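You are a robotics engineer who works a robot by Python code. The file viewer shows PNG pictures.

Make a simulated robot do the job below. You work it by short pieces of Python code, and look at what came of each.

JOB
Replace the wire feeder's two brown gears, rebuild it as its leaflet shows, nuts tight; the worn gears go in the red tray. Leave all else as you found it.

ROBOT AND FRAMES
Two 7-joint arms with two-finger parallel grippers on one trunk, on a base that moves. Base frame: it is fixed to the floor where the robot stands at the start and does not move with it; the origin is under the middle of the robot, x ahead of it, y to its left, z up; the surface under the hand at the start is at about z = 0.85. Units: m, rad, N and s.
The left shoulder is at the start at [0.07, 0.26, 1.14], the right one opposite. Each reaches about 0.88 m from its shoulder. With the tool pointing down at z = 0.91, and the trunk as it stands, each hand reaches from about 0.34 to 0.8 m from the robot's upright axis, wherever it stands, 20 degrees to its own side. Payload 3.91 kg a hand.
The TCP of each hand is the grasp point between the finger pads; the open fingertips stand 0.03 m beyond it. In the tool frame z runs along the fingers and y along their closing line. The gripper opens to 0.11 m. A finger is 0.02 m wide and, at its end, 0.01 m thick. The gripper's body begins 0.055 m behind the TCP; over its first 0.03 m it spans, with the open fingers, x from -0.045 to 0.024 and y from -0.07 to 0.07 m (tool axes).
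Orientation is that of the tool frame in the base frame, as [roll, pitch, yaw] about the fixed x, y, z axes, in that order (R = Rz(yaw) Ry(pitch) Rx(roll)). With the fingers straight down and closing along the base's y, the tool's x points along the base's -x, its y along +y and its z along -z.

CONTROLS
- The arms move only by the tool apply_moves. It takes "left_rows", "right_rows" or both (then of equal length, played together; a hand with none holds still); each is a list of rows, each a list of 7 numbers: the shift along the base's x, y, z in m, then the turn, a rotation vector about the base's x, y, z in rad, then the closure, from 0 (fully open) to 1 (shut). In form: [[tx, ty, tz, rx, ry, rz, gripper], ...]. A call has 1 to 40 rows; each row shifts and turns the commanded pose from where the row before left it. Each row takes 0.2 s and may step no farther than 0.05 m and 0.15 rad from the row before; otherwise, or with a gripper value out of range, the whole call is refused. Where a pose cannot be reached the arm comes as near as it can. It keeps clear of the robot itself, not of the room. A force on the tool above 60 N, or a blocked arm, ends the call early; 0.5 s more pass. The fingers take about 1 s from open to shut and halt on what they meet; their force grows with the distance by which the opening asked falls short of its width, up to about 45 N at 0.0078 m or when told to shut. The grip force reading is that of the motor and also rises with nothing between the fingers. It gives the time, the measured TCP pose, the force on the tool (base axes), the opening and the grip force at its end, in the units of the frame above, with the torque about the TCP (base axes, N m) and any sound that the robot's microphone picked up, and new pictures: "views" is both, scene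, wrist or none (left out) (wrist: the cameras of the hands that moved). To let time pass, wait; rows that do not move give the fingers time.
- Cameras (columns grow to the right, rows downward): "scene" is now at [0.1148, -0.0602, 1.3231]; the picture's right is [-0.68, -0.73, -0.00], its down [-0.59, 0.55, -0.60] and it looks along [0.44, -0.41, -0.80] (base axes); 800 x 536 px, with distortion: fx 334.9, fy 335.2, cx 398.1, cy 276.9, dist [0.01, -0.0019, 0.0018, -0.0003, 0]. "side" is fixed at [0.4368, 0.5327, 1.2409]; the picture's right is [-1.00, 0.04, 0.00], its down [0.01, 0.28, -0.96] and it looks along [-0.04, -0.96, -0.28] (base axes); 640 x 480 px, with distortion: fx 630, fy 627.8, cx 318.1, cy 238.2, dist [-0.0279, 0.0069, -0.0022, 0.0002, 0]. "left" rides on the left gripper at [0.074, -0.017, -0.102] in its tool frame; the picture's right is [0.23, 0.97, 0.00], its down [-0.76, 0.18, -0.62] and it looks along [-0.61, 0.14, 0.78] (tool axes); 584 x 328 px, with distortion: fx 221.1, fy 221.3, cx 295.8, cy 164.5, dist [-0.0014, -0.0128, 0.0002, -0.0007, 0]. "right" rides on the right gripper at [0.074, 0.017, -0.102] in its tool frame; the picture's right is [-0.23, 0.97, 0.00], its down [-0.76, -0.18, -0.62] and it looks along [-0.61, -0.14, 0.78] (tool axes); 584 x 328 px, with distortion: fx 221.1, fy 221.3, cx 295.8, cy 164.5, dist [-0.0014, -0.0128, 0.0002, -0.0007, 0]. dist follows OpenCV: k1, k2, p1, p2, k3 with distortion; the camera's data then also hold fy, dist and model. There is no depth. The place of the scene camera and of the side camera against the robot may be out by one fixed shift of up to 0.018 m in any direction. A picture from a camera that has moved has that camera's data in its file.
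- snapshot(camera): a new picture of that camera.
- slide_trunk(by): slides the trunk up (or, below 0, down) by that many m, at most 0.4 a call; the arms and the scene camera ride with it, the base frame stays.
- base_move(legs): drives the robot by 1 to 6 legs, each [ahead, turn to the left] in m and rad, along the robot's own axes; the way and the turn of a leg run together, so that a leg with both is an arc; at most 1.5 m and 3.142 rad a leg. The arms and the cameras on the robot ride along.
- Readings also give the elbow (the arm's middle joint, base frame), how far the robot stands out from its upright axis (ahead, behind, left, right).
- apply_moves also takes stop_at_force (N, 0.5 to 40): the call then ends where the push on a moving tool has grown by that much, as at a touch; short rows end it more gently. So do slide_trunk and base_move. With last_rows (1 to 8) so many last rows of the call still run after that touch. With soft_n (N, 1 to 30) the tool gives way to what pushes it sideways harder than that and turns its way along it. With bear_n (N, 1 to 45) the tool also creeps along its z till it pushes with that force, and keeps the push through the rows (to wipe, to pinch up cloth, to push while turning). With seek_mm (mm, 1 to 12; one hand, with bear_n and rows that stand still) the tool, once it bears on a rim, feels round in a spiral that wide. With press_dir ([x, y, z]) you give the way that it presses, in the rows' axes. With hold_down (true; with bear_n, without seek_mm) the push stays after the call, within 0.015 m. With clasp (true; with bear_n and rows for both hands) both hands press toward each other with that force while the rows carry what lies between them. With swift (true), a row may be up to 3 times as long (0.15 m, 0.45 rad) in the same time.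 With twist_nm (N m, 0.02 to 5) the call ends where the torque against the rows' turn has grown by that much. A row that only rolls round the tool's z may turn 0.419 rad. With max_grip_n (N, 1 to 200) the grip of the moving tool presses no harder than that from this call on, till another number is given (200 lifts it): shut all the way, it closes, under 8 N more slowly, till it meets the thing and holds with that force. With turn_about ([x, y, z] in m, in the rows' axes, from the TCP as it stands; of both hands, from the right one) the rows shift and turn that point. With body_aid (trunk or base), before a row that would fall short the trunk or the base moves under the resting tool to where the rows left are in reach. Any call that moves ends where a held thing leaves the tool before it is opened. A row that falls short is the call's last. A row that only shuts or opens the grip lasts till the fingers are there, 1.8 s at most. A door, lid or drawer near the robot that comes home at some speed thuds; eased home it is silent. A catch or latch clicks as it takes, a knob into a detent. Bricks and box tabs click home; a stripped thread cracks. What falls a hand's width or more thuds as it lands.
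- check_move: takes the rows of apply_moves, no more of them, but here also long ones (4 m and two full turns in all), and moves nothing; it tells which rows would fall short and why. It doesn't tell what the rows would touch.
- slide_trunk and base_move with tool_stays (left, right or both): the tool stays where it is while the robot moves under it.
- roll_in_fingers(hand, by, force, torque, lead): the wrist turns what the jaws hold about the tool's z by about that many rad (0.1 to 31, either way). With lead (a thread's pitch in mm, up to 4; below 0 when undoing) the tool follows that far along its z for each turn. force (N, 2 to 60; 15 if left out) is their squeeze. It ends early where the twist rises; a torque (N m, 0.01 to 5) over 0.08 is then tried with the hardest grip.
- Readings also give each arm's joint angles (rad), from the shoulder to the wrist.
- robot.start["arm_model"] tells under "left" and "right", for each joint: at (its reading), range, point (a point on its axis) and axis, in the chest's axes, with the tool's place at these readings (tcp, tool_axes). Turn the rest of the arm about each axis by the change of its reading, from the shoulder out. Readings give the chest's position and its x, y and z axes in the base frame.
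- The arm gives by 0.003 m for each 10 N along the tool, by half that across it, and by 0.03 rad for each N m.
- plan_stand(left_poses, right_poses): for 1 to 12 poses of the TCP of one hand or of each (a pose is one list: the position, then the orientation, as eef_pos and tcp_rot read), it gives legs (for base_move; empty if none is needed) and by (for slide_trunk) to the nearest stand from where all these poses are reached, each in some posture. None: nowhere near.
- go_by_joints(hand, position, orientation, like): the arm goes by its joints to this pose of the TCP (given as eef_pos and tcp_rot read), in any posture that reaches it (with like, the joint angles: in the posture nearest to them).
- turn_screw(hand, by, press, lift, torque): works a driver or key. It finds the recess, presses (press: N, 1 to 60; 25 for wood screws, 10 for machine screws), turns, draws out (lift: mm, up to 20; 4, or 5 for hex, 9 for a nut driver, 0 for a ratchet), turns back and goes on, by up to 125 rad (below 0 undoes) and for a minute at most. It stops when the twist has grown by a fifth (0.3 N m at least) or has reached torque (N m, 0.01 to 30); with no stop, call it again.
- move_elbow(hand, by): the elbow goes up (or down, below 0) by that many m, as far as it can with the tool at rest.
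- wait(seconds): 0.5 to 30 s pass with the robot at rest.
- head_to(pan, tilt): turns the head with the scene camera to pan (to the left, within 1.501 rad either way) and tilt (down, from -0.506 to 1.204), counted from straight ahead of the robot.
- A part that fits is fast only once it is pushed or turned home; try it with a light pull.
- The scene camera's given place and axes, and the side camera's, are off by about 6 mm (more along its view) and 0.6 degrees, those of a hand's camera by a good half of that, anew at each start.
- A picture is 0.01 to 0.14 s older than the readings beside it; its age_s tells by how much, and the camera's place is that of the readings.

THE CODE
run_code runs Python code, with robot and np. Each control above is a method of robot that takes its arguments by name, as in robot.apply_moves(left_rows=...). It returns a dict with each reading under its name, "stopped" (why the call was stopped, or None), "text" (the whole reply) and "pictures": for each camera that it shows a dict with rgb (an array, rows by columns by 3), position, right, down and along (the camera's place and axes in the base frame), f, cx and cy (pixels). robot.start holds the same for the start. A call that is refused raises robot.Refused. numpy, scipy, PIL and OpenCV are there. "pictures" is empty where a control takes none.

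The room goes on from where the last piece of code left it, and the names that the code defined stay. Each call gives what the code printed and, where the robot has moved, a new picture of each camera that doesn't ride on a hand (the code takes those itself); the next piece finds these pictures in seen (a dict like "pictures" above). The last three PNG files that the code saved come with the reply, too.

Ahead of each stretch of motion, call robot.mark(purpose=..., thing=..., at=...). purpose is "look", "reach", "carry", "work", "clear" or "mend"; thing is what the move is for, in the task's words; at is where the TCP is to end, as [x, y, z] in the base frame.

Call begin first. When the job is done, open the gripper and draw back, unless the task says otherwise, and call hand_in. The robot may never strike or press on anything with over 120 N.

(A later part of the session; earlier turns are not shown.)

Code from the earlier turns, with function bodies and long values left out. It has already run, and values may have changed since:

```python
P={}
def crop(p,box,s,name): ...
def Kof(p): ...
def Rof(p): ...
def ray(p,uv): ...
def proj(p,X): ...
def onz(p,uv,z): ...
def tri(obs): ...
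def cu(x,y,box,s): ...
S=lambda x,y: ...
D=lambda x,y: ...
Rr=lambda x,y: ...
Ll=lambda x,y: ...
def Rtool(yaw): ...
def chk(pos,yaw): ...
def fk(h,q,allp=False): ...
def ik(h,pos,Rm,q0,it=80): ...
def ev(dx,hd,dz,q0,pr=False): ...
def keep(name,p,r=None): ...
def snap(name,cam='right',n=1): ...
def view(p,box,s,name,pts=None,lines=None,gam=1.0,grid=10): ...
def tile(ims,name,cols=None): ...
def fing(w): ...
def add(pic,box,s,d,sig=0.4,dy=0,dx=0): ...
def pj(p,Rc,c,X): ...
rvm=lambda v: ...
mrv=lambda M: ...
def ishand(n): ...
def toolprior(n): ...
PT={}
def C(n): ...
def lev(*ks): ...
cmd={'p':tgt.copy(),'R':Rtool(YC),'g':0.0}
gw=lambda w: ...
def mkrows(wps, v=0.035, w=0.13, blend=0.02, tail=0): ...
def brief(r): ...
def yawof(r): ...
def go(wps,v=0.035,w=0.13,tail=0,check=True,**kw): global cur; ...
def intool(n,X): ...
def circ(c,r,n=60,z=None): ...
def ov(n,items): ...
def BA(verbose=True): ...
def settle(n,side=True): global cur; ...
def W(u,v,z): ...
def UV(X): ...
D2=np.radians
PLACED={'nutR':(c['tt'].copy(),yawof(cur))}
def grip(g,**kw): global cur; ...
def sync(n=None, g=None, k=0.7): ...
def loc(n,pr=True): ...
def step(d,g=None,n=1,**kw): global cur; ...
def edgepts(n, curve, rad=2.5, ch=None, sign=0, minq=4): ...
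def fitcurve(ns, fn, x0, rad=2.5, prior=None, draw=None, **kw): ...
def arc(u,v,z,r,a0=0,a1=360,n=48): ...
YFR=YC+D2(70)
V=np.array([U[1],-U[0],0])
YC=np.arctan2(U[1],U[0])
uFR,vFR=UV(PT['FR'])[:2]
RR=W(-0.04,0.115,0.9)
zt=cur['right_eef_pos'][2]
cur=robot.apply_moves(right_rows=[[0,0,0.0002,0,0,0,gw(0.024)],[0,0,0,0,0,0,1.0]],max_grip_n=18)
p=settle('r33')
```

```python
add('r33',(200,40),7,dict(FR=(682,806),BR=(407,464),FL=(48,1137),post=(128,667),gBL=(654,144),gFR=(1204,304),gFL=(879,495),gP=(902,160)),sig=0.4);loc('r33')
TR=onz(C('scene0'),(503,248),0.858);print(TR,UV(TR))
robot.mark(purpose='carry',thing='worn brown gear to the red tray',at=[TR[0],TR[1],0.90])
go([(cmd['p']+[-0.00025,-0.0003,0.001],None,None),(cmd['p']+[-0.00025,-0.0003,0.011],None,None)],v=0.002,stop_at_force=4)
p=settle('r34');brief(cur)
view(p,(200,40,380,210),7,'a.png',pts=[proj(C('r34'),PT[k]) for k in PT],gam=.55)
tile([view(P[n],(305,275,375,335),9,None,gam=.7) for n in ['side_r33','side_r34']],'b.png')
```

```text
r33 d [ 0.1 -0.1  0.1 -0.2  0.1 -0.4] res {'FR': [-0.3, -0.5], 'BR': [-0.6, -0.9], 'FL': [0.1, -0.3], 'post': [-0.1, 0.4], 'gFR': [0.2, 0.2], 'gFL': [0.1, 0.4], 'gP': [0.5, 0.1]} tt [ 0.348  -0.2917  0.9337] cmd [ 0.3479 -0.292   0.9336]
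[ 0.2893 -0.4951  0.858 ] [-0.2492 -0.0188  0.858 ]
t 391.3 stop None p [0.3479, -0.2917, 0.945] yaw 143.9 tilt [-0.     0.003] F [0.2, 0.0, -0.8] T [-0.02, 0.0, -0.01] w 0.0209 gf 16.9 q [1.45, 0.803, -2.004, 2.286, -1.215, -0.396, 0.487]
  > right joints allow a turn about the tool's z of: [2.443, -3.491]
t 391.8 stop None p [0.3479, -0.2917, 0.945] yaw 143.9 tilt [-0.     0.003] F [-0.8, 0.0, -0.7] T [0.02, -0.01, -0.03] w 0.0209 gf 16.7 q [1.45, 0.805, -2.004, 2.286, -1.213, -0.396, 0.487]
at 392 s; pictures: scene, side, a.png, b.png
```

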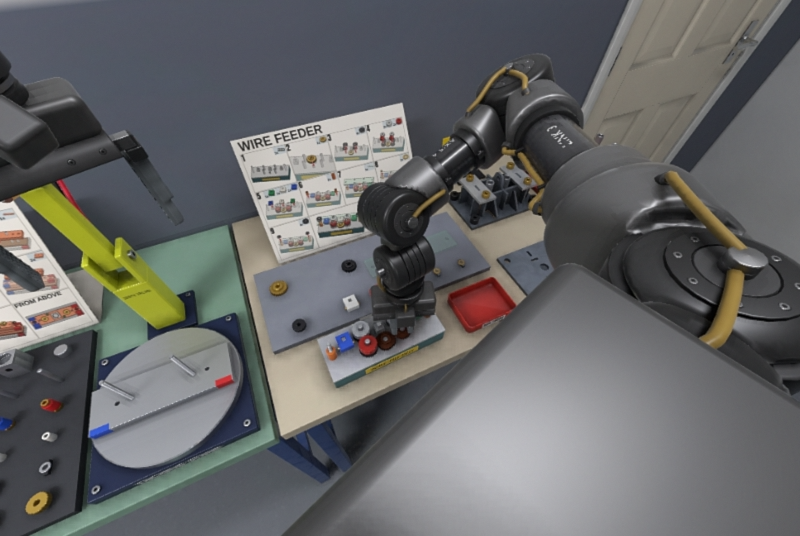

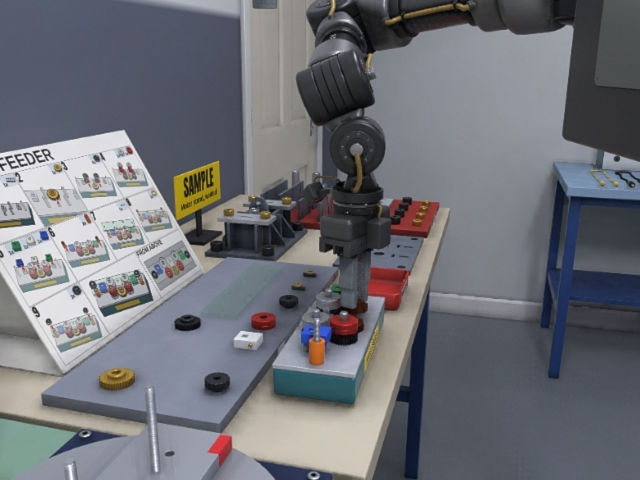

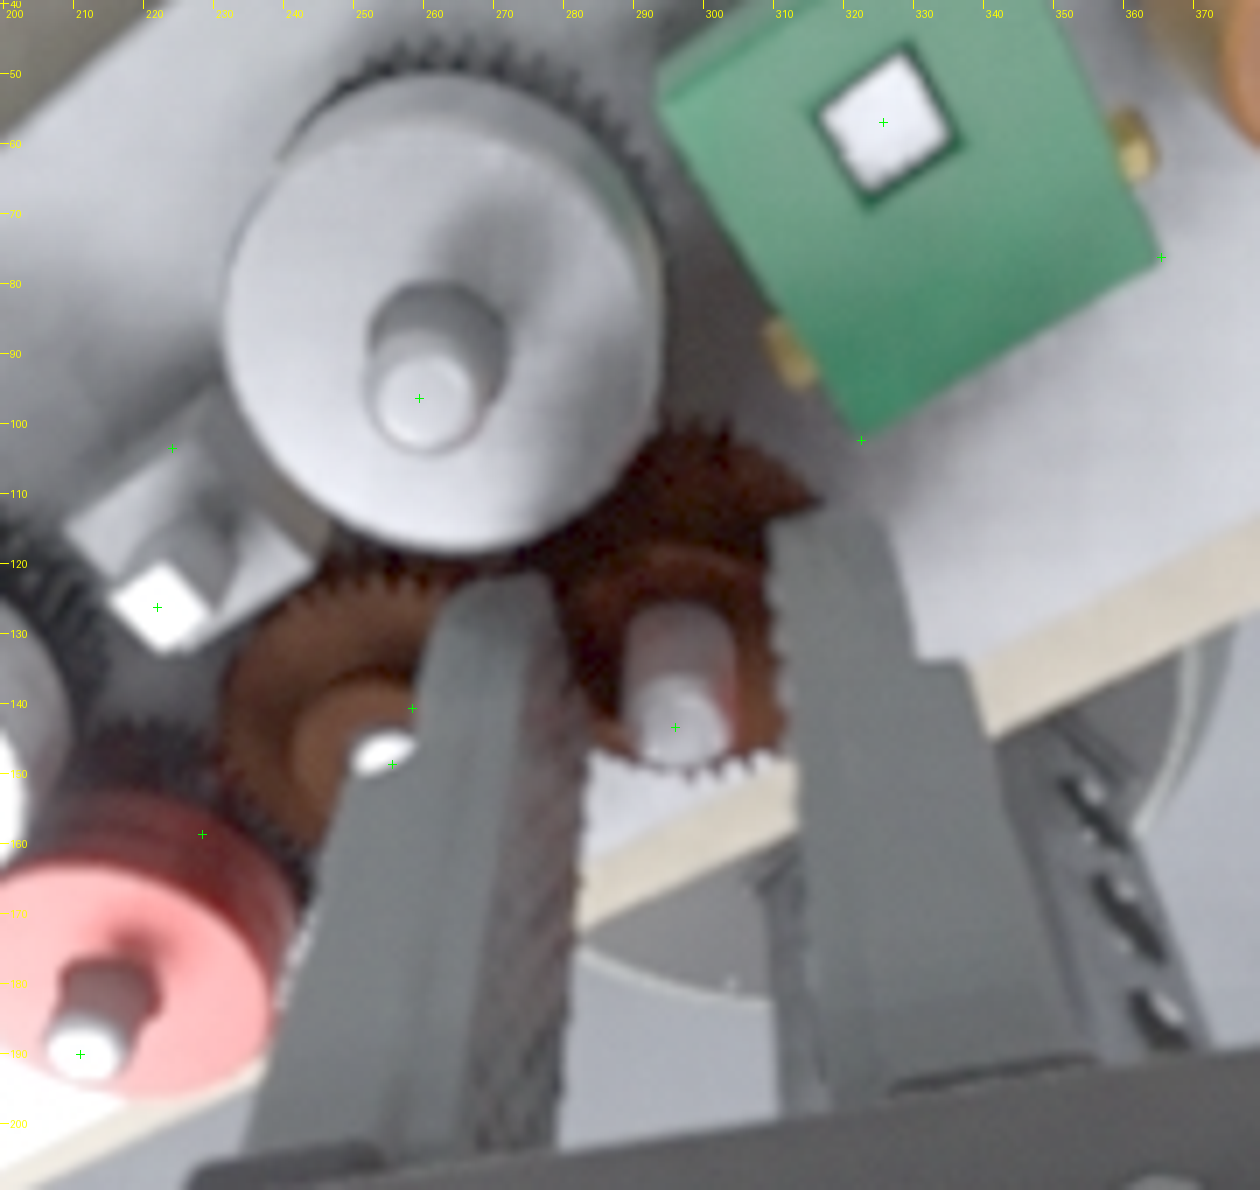

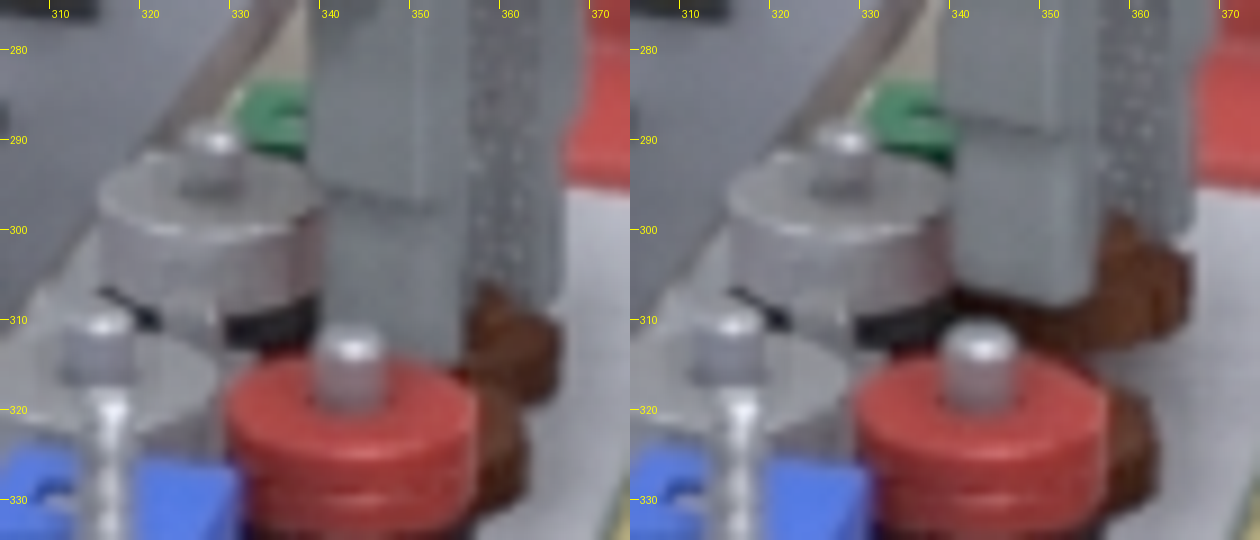

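```python
S4=lambda x,y:(C('scene0'),cu(x,y,(210,140),4))
a,e=tri([S4(1000,378),(C('right0'),cu(828,283,(150,0),6))]);print(UV(a),e)
b,e=tri([S4(1228,298),(C('right0'),cu(85,225,(150,0),6))]);print(UV(b),e)
for xy in [(1358,428),(1115,530)]: print(UV(onz(*S4(*xy),a[2])))
go([(cmd['p']+[0,0,0.035],None,None)],v=0.005,stop_at_force=5)
```

```text
[-0.1814  0.0331  0.8792] [array([-0.5, -0.2]), array([-0.6, -0.8])]
[-0.3125  0.0305  0.8767] [array([-0.5,  0.1]), array([-0.9, -0.5])]
[-0.3089 -0.0657  0.8792]
[-0.1768 -0.0647  0.8792]
t 394.1 stop None p [0.3471, -0.2918, 0.9802] yaw 143.9 tilt [-0.     0.003] F [0.2, -0.2, -0.7] T [0.01, 0.02, 0.03] w 0.0209 gf 17.2 q [1.569, 0.801, -2.026, 2.368, -1.237, -0.321, 0.571]
  > right joints allow a turn about the tool's z of: [2.443, -3.491]
at 394 s; pictures: scene, side
```

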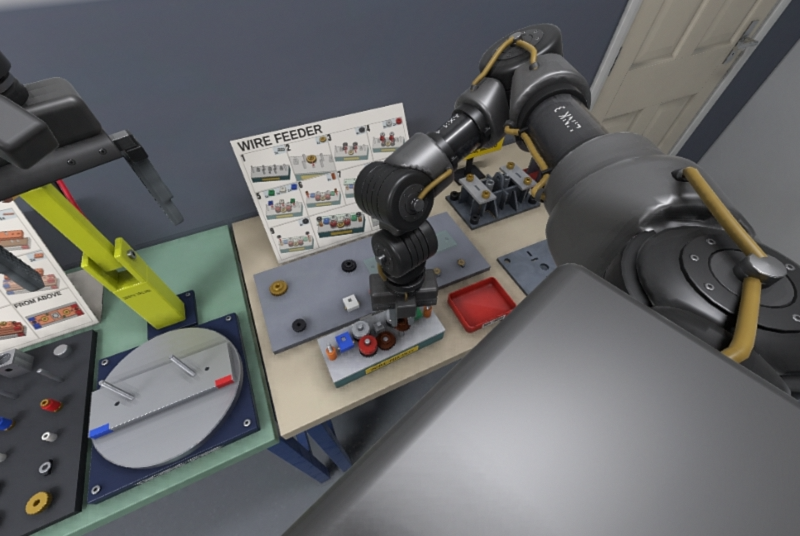

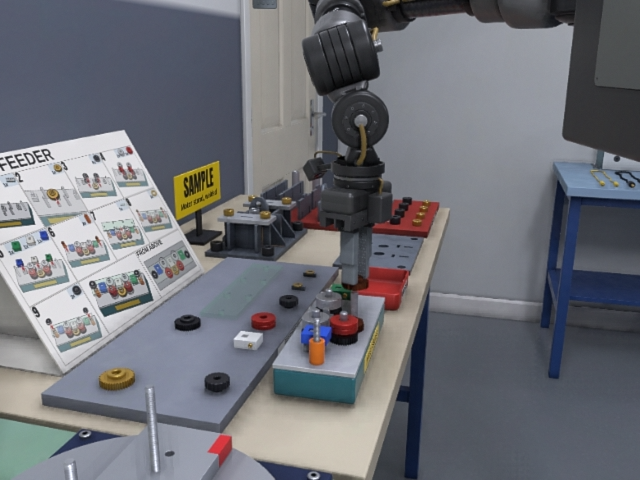

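```python
robot.mark(purpose='carry',thing='worn brown gear to the red tray',at=W(-0.27,-0.017,0.897).tolist())
go([(W(-0.06,-0.02,1.0),None,None),(W(-0.14,-0.02,1.0),None,None),(W(-0.255,-0.017,0.955),None,None),(W(-0.27,-0.017,0.93),None,None),(W(-0.27,-0.017,0.904),None,None)],v=0.035)
go([(W(-0.27,-0.017,0.888),None,None)],v=0.002,stop_at_force=3)
p=settle('r35');brief(cur)
view(p,(150,20,450,230),4,'a.png',gam=.7)
```

```text
t 396.5 stop None p [0.284, -0.5144, 0.9048] yaw 143.9 tilt [0.001 0.004] F [0.1, -0.7, -1.0] T [-0.06, -0.02, 0.01] w 0.0209 gf 17.1 q [1.379, 1.452, -2.089, 2.026, -0.923, -0.307, -0.466]
  > right joints allow a turn about the tool's z of: [3.316, -2.443]
t 398.8 stop stopped in row 9 (right hand): the force on the tool changed by as much as was asked; the commanded pose now lies on the row's line, as far along as the tool got p [0.2864, -0.5153, 0.893] yaw 143.9 tilt [0.001 0.004] F [0.2, -0.2, -0.6] T [0.01, 0.01, 0.0] w 0.0209 gf 16.9 q [1.347, 1.433, -2.096, 2.0, -0.881, -0.311, -0.48]
  > right joints allow a turn about the tool's z of: [3.491, -2.443]
  > stopped in row 9 (right hand): the force on the tool changed by as much as was asked; the commanded pose now lies on the row's line, as far along as the tool got
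t 399.3 stop None p [0.2864, -0.5152, 0.8932] yaw 143.9 tilt [0.001 0.004] F [0.2, -0.4, 0.3] T [0.02, 0.02, 0.01] w 0.0209 gf 17.5 q [1.347, 1.433, -2.096, 2.0, -0.881, -0.311, -0.48]
at 399 s; pictures: scene, side, a.png
```

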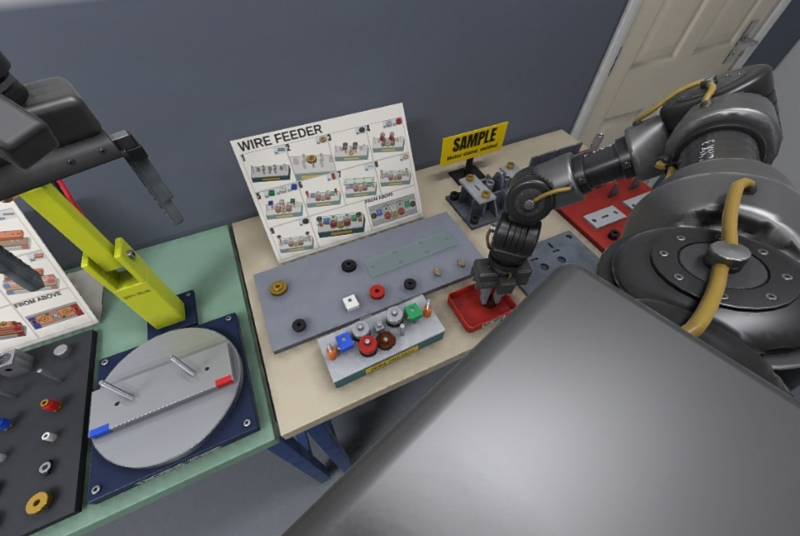

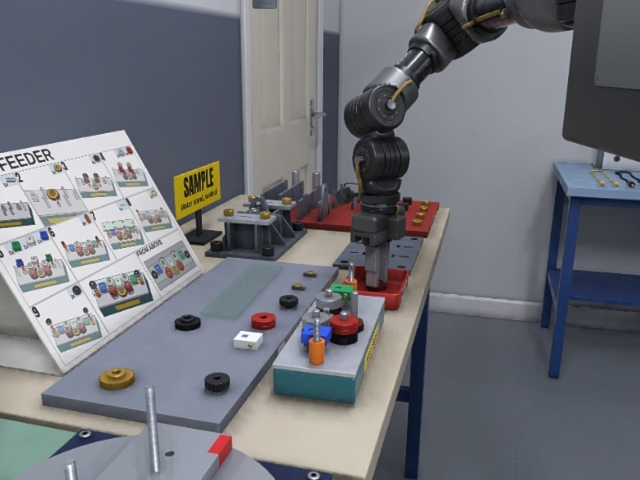

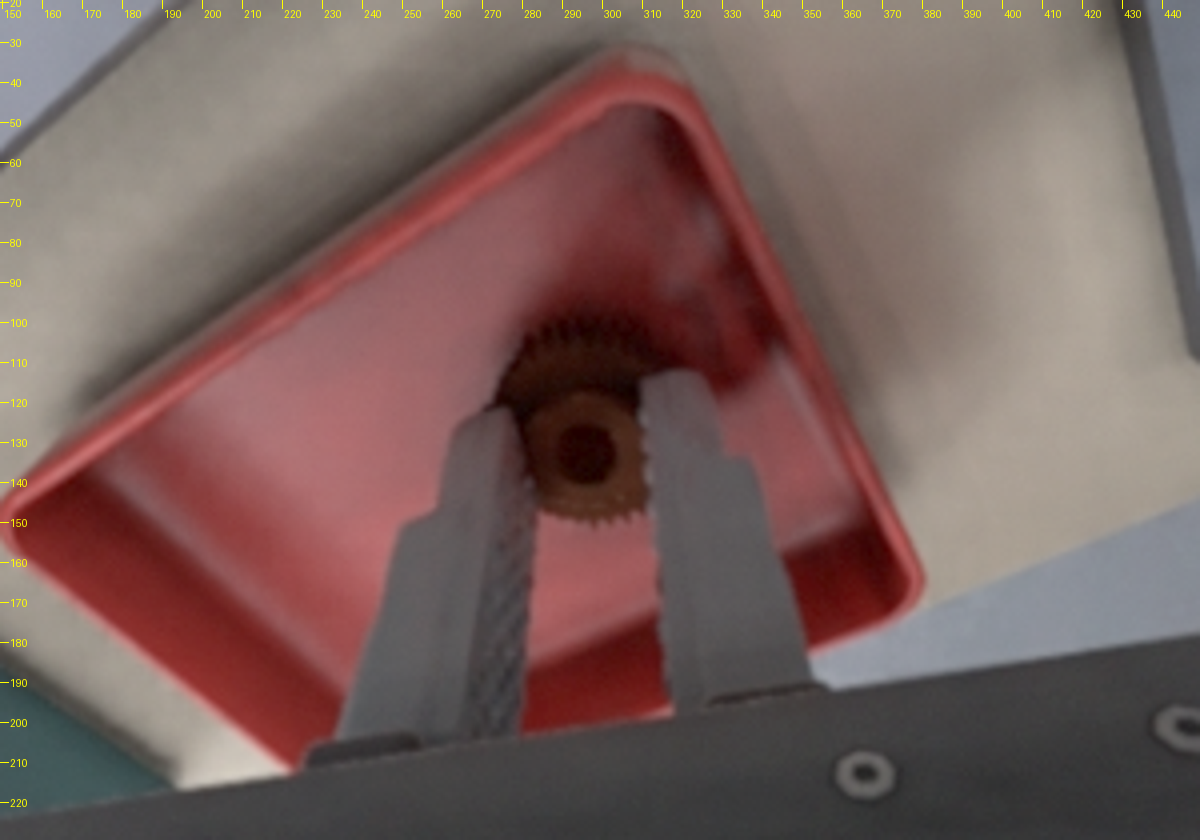

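```python
sync('r35',k=0.5)
robot.mark(purpose='clear',thing='worn brown gear',at=W(-0.27,-0.017,0.93).tolist())
grip(gw(0.032))
uP,vP=UV(PT['pin'])[:2]
robot.mark(purpose='reach',thing='brown pinion',at=W(uP,vP,0.934).tolist())
go([(cmd['p']+[0,0,0.03],None,None),(W(-0.22,-0.018,0.975),YC+D2(58),None),(W(-0.13,-0.02,0.997),YC+D2(35),gw(0.0245)),(W(-0.03,-0.02,0.995),YC+D2(5),None),(W(uP,vP-0.0003,0.975),YC,None),(W(uP,vP-0.0003,0.954),None,None)],v=0.035)
p=settle('r36');brief(cur)
view(p,(200,40,380,210),7,'a.png',pts=[proj(C('r36'),PT[k]) for k in PT],gam=.6)
view(P['side_r36'],(295,255,385,375),9,'c.png',gam=.7)
```

```text
t 399.9 stop None p [0.2851, -0.5135, 0.8934] yaw 143.9 tilt [0.001 0.004] F [-0.2, 0.0, 0.9] T [-0.01, -0.01, 0.0] w 0.0318 gf 0.1 q [1.346, 1.433, -2.096, 2.002, -0.88, -0.312, -0.478]
  > right joints allow a turn about the tool's z of: [3.491, -2.443]
t 403.3 stop None p [0.3569, -0.2554, 0.9518] yaw 73.7 tilt [0.003 0.002] F [0.0, -0.6, 0.2] T [-0.03, 0.02, -0.02] w 0.0257 gf 0.2 q [1.478, 0.672, -2.016, 2.274, -1.216, -0.375, 1.831]
  > right joints allow a turn about the tool's z of: [1.047, -4.712]
t 403.8 stop None p [0.3568, -0.2558, 0.9519] yaw 73.9 tilt [0.004 0.005] F [0.1, 0.0, 0.2] T [-0.05, 0.06, 0.0] w 0.0257 gf 0.0 q [1.48, 0.674, -2.016, 2.274, -1.216, -0.375, 1.831]
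at 404 s; pictures: scene, side, a.png, c.png
```

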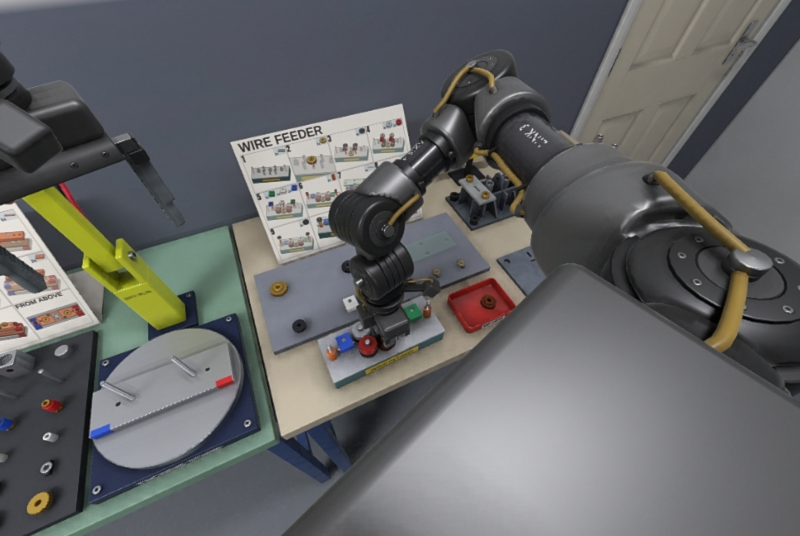

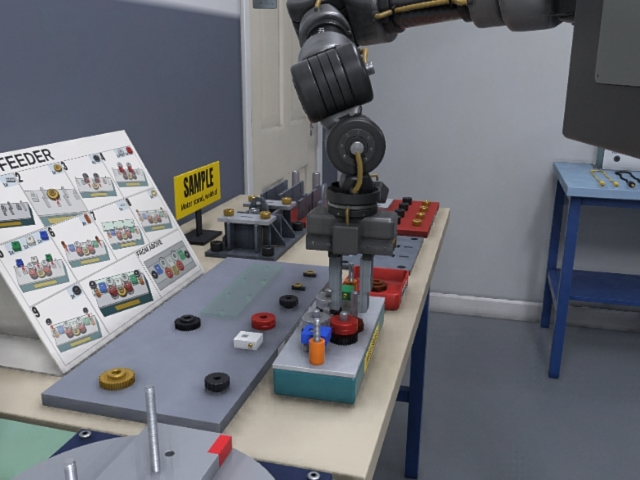

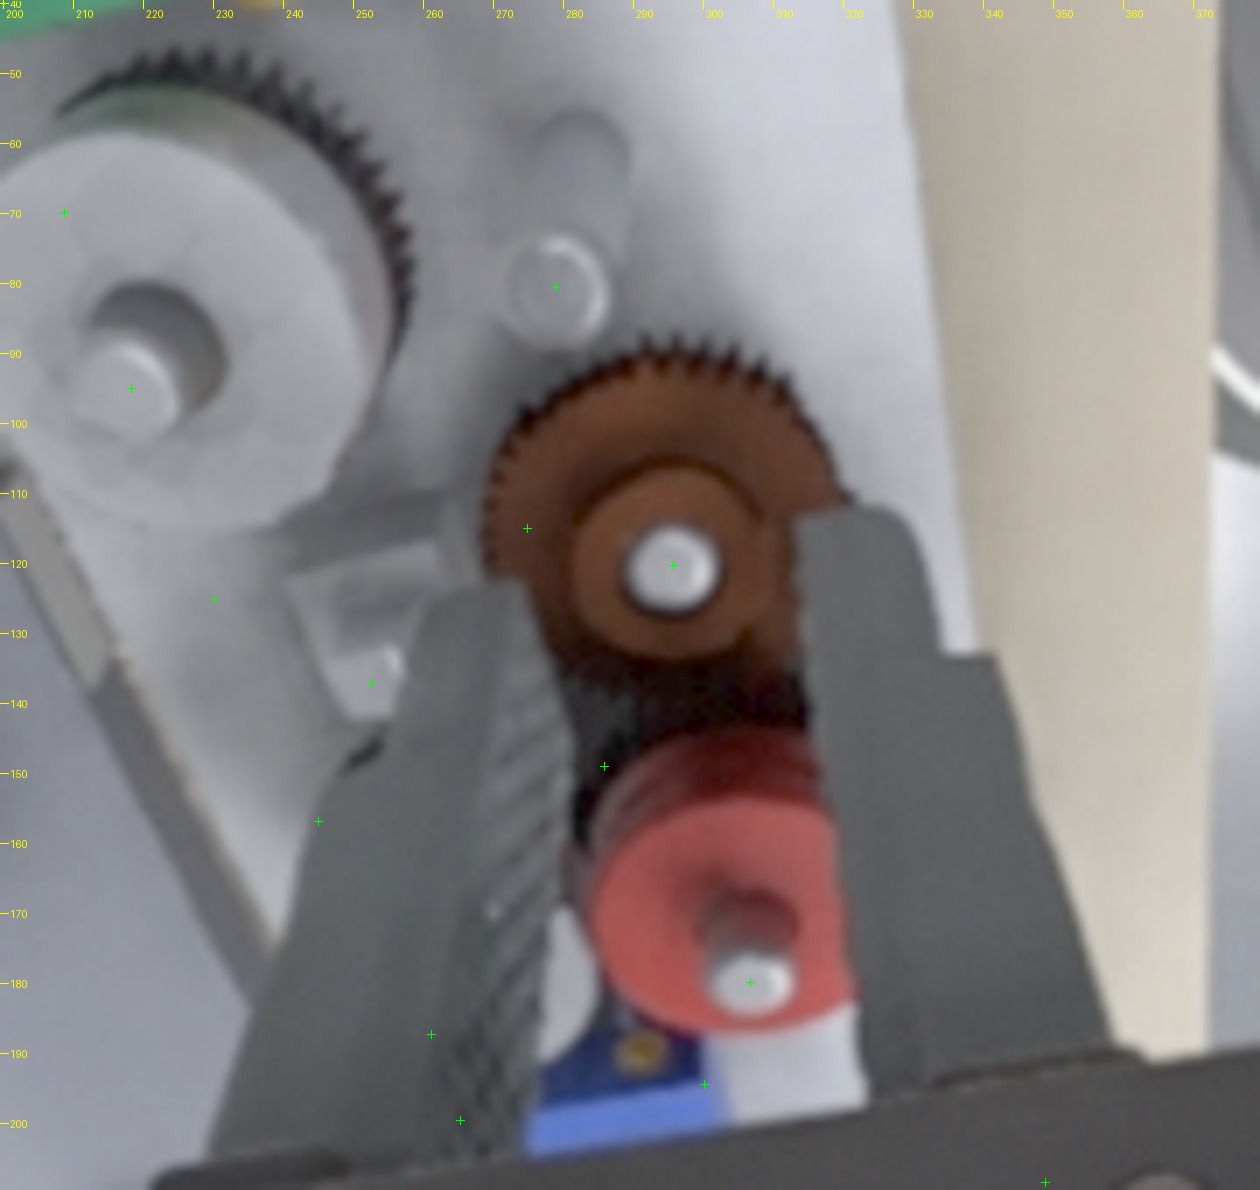

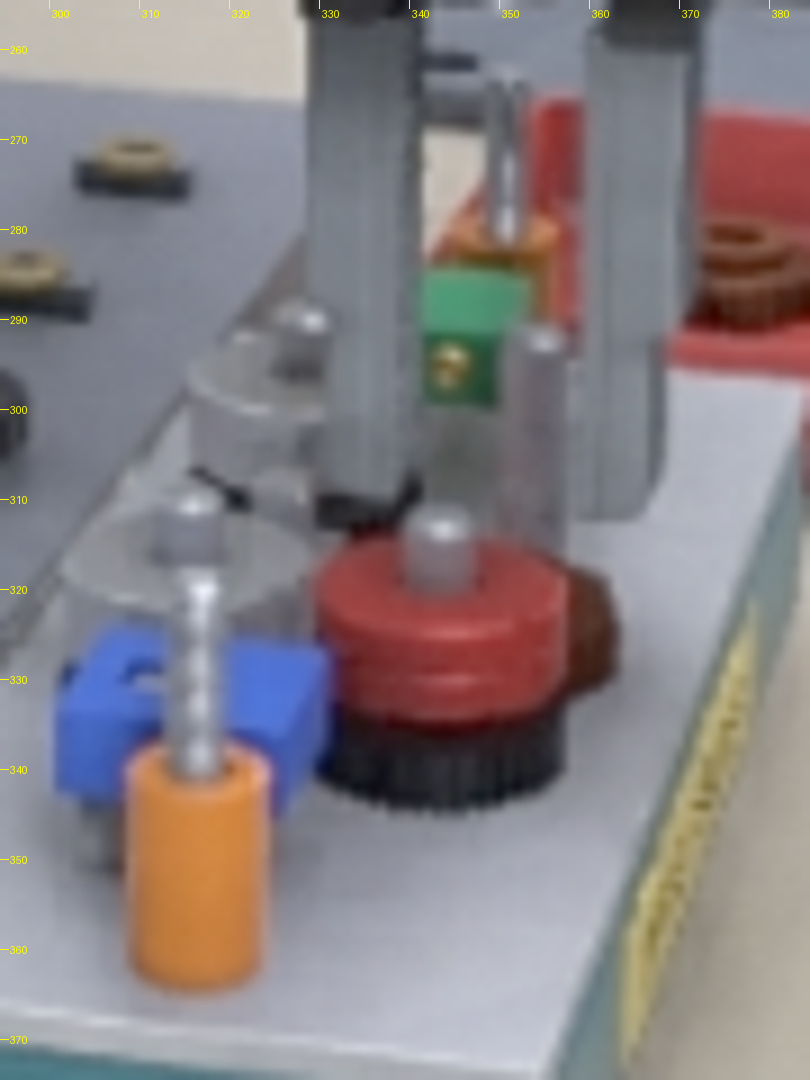

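```python
add('r36',(200,40),7,dict(FR=(556,290),BR=(127,391),FL=(750,984),pin=(672,568)),sig=0.4);loc('r36')
c=C('r36');print(UV(c['tt']))
x=fitcurve(['r36'],lambda x,n:[arc(x[0],x[1],0.9075,x[2])],[uP,vP,0.0105],rad=1.5,minq=1.5)
x=fitcurve(['r36'],lambda x,n:[arc(x[0],x[1],0.9075,x[2])],[uP,vP,0.005],rad=1.5)
for uv in [(285,577),(437,541)]:print(UV(onz(c,cu(*uv,(200,40),7),0.9095)))
```

```text
r36 d [-0.2 -0.  -0.2  0.   0.1 -0. ] res {'FR': [-0.2, -0.0], 'BR': [0.3, 0.0], 'FL': [-0.2, 0.1], 'pin': [0.1, -0.1]} tt [ 0.3572 -0.2555  0.9522] cmd [ 0.3578 -0.2554  0.954 ]
[-0.0003 -0.0193  0.9522]
fit [ 0.0002 -0.0187  0.0106] n 47 mad px 0.21
fit [ 0.     -0.0186  0.0042] n 48 mad px 0.09
[-0.0093  0.0209  0.9095]
[-0.0096  0.0041  0.9095]
at 404 s; pictures: none, as the robot has not moved
```

```python
cmd['p']=c['tt'].copy();vP=-0.0186;uP=0.0
go([(W(uP,-0.0193,0.9425),None,None),(W(uP,-0.0193,0.931),None,None)],v=0.002,stop_at_force=3)
zt=cur['right_eef_pos'][2];cmd['p']=W(uP,-0.0193,zt)
if zt<0.9355:
    d=0.0006*V
    cur=robot.apply_moves(right_rows=[[d[0],d[1],0.0002,0,0,0,gw(0.022)],[0,0,0,0,0,0,1.0]],max_grip_n=18);cmd['g']=1.0;cmd['p']+=d+[0,0,0.0002];brief(cur)
p=settle('r37');brief(cur)
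view(p,(200,40,380,210),7,'a.png',pts=[proj(C('r37'),PT[k]) for k in PT],gam=.55)
```

```text
t 406.9 stop stopped in row 13 (right hand): the force on the tool changed by as much as was asked; the commanded pose now lies on the row's line, as far along as the tool got p [0.3565, -0.256, 0.9335] yaw 73.9 tilt [0.002 0.004] F [-0.5, 0.0, 0.4] T [0.07, 0.01, 0.0] w 0.0257 gf 0.4 q [1.431, 0.67, -2.021, 2.231, -1.194, -0.41, 1.787]
  > right joints allow a turn about the tool's z of: [1.222, -4.712]
  > stopped in row 13 (right hand): the force on the tool changed by as much as was asked; the commanded pose now lies on the row's line, as far along as the tool got
t 407.5 stop None p [0.3596, -0.2548, 0.9332] yaw 73.9 tilt [0.004 0.005] F [-0.1, -0.3, -0.6] T [-0.02, 0.04, 0.03] w 0.0218 gf 16.6 q [1.431, 0.672, -2.021, 2.231, -1.194, -0.412, 1.785]
  > right joints allow a turn about the tool's z of: [1.222, -4.712]
t 408.0 stop None p [0.3596, -0.2548, 0.9332] yaw 73.8 tilt [0.003 0.001] F [-0.4, 0.2, 0.6] T [-0.01, 0.0, -0.01] w 0.0215 gf 16.2 q [1.431, 0.672, -2.021, 2.229, -1.194, -0.41, 1.785]
at 408 s; pictures: scene, side, a.png
```

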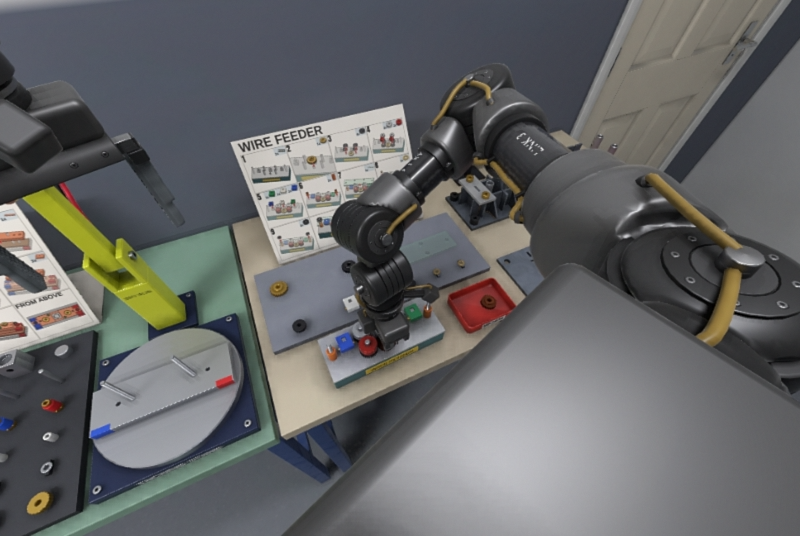

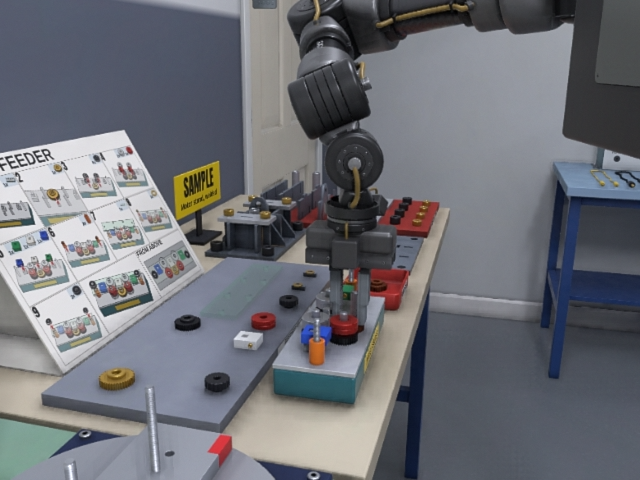

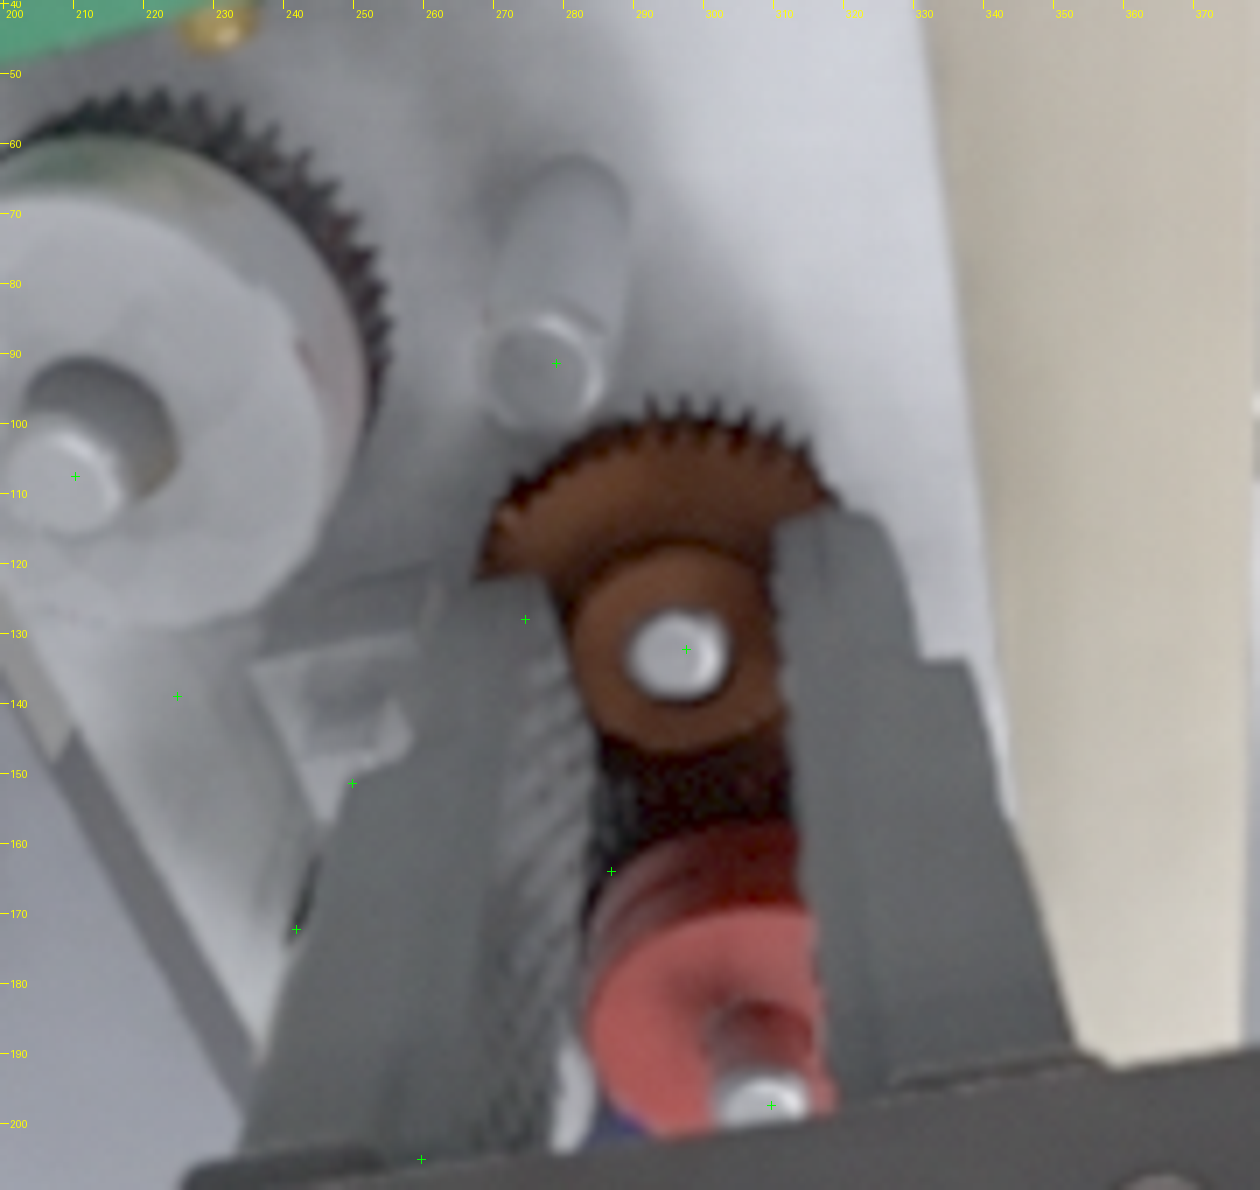

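```python
add('r37',(200,40),7,dict(FR=(543,373),BR=(63,484),FL=(762,1108),pin=(677,656)),sig=0.4);loc('r37')
robot.mark(purpose='carry',thing='worn brown pinion to the red tray',at=W(-0.22,-0.017,0.893).tolist())
go([(cmd['p']+[0,0,0.011],None,None)],v=0.002,stop_at_force=4)
p=settle('r38');brief(cur)
view(p,(200,40,380,210),7,'a.png',pts=[proj(C('r38'),PT[k]) for k in PT],gam=.55)
tile([view(P[n],(305,290,375,350),9,None,gam=.7) for n in ['side_r37','side_r38']],'b.png')
```

```text
r37 d [-1.1 -0.  -0.1  0.1  0.  -0.1] res {'FR': [0.1, -0.1], 'BR': [0.1, -0.0], 'FL': [-0.1, 0.3], 'pin': [0.0, -0.2]} tt [ 0.3579 -0.2554  0.9337] cmd [ 0.3579 -0.2555  0.9337]
t 410.0 stop None p [0.3582, -0.2559, 0.9465] yaw 74.1 tilt [0.003 0.003] F [0.7, -0.5, -1.8] T [0.02, -0.01, -0.03] w 0.0215 gf 15.9 q [1.459, 0.675, -2.012, 2.257, -1.213, -0.389, 1.812]
  > right joints allow a turn about the tool's z of: [1.047, -4.712]
t 410.5 stop None p [0.3582, -0.256, 0.9465] yaw 73.8 tilt [0.003 0.003] F [0.0, -0.6, -0.9] T [-0.03, 0.04, 0.03] w 0.0215 gf 16.4 q [1.459, 0.675, -2.012, 2.255, -1.213, -0.389, 1.812]
at 411 s; pictures: scene, side, a.png, b.png
```

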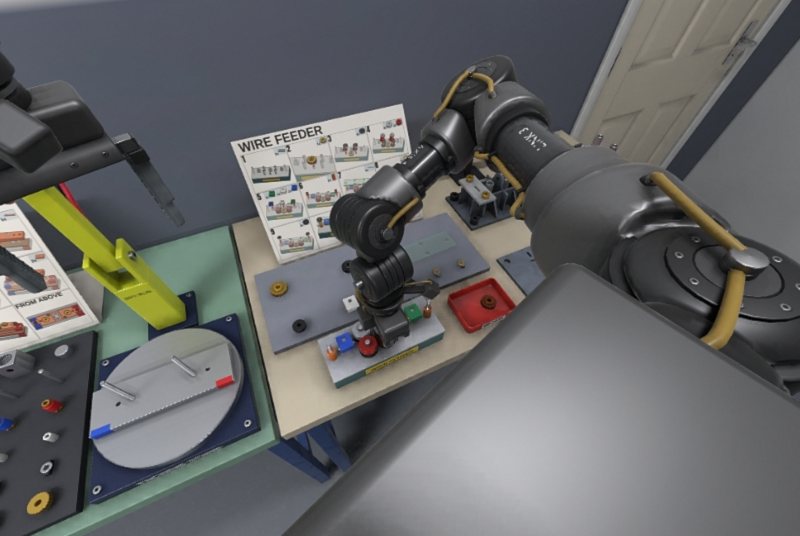

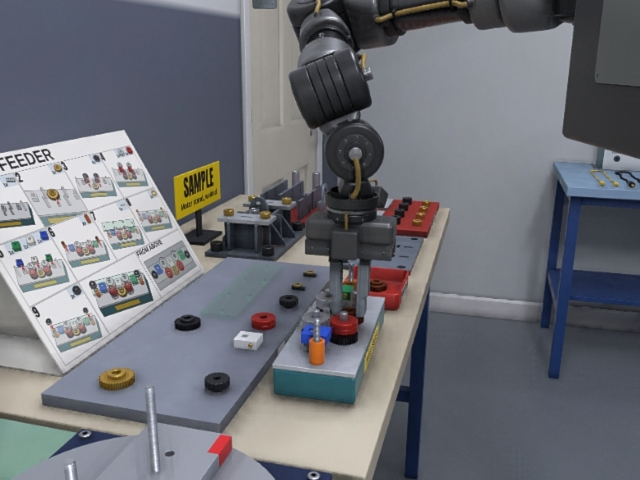

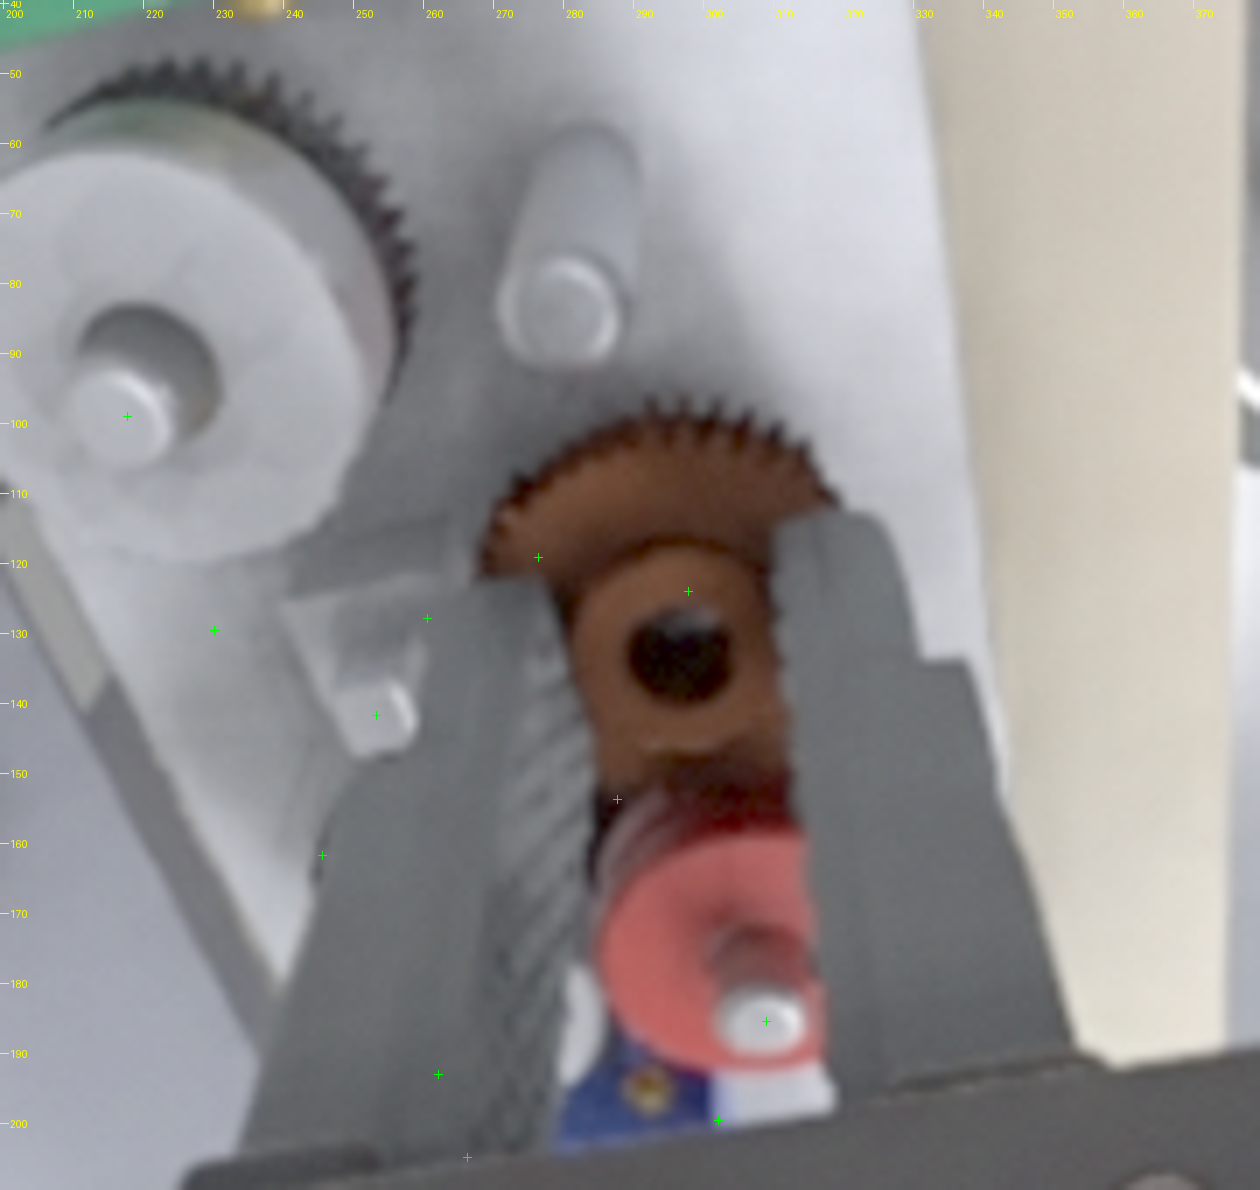

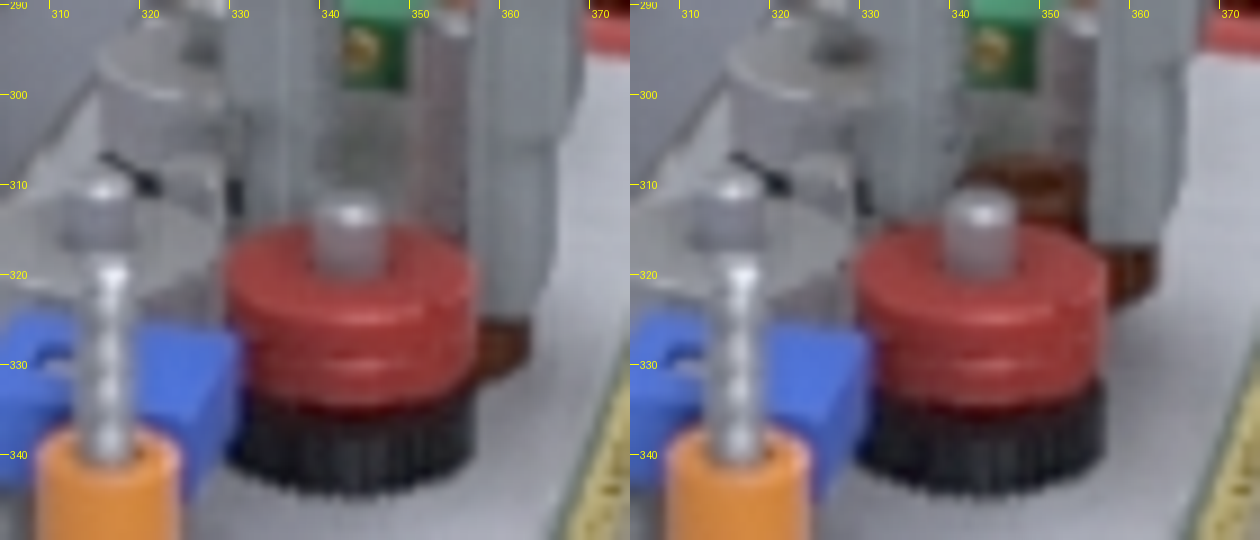

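```python
go([(cmd['p']+[0,0,0.022],None,None)],v=0.005,stop_at_force=5)
if not cur['stopped']:
    go([(W(0,-0.0186,0.985),None,None),(W(-0.04,-0.02,1.0),None,None),(W(-0.14,-0.02,1.0),None,None),(W(-0.21,-0.017,0.96),None,None),(W(-0.218,-0.017,0.93),None,None),(W(-0.218,-0.017,0.899),None,None)],v=0.035)
    go([(W(-0.218,-0.017,0.888),None,None)],v=0.002,stop_at_force=3)
p=settle('r39');brief(cur)
view(p,(150,0,450,230),4,'a.png',gam=.7)
```

```text
t 412.1 stop None p [0.3581, -0.2552, 0.9682] yaw 73.8 tilt [0.005 0.003] F [0.1, 0.8, -1.5] T [-0.01, 0.0, -0.02] w 0.0215 gf 16.7 q [1.511, 0.679, -1.995, 2.309, -1.246, -0.344, 1.866]
  > right joints allow a turn about the tool's z of: [1.047, -4.887]
t 414.8 stop None p [0.2989, -0.4637, 0.9] yaw 73.9 tilt [-0.004 -0.001] F [-0.6, 0.6, -0.6] T [0.04, 0.02, -0.02] w 0.0215 gf 16.4 q [1.401, 1.311, -2.152, 2.091, -0.916, -0.384, 0.942]
  > right joints allow a turn about the tool's z of: [2.094, -3.84]
t 416.6 stop stopped in row 7 (right hand): the force on the tool changed by as much as was asked; the commanded pose now lies on the row's line, as far along as the tool got p [0.2999, -0.4643, 0.893] yaw 73.9 tilt [-0.002 -0.001] F [-0.8, 0.4, 0.5] T [0.02, -0.01, 0.02] w 0.0215 gf 16.1 q [1.381, 1.304, -2.154, 2.075, -0.894, -0.387, 0.93]
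  > right joints allow a turn about the tool's z of: [2.094, -3.84]
  > stopped in row 7 (right hand): the force on the tool changed by as much as was asked; the commanded pose now lies on the row's line, as far along as the tool got
t 417.1 stop None p [0.2999, -0.4643, 0.893] yaw 73.9 tilt [-0.002 -0.001] F [-0.1, 0.7, 0.4] T [0.02, 0.0, 0.03] w 0.0215 gf 16.3 q [1.381, 1.304, -2.154, 2.075, -0.894, -0.387, 0.93]
at 417 s; pictures: scene, side, a.png
```

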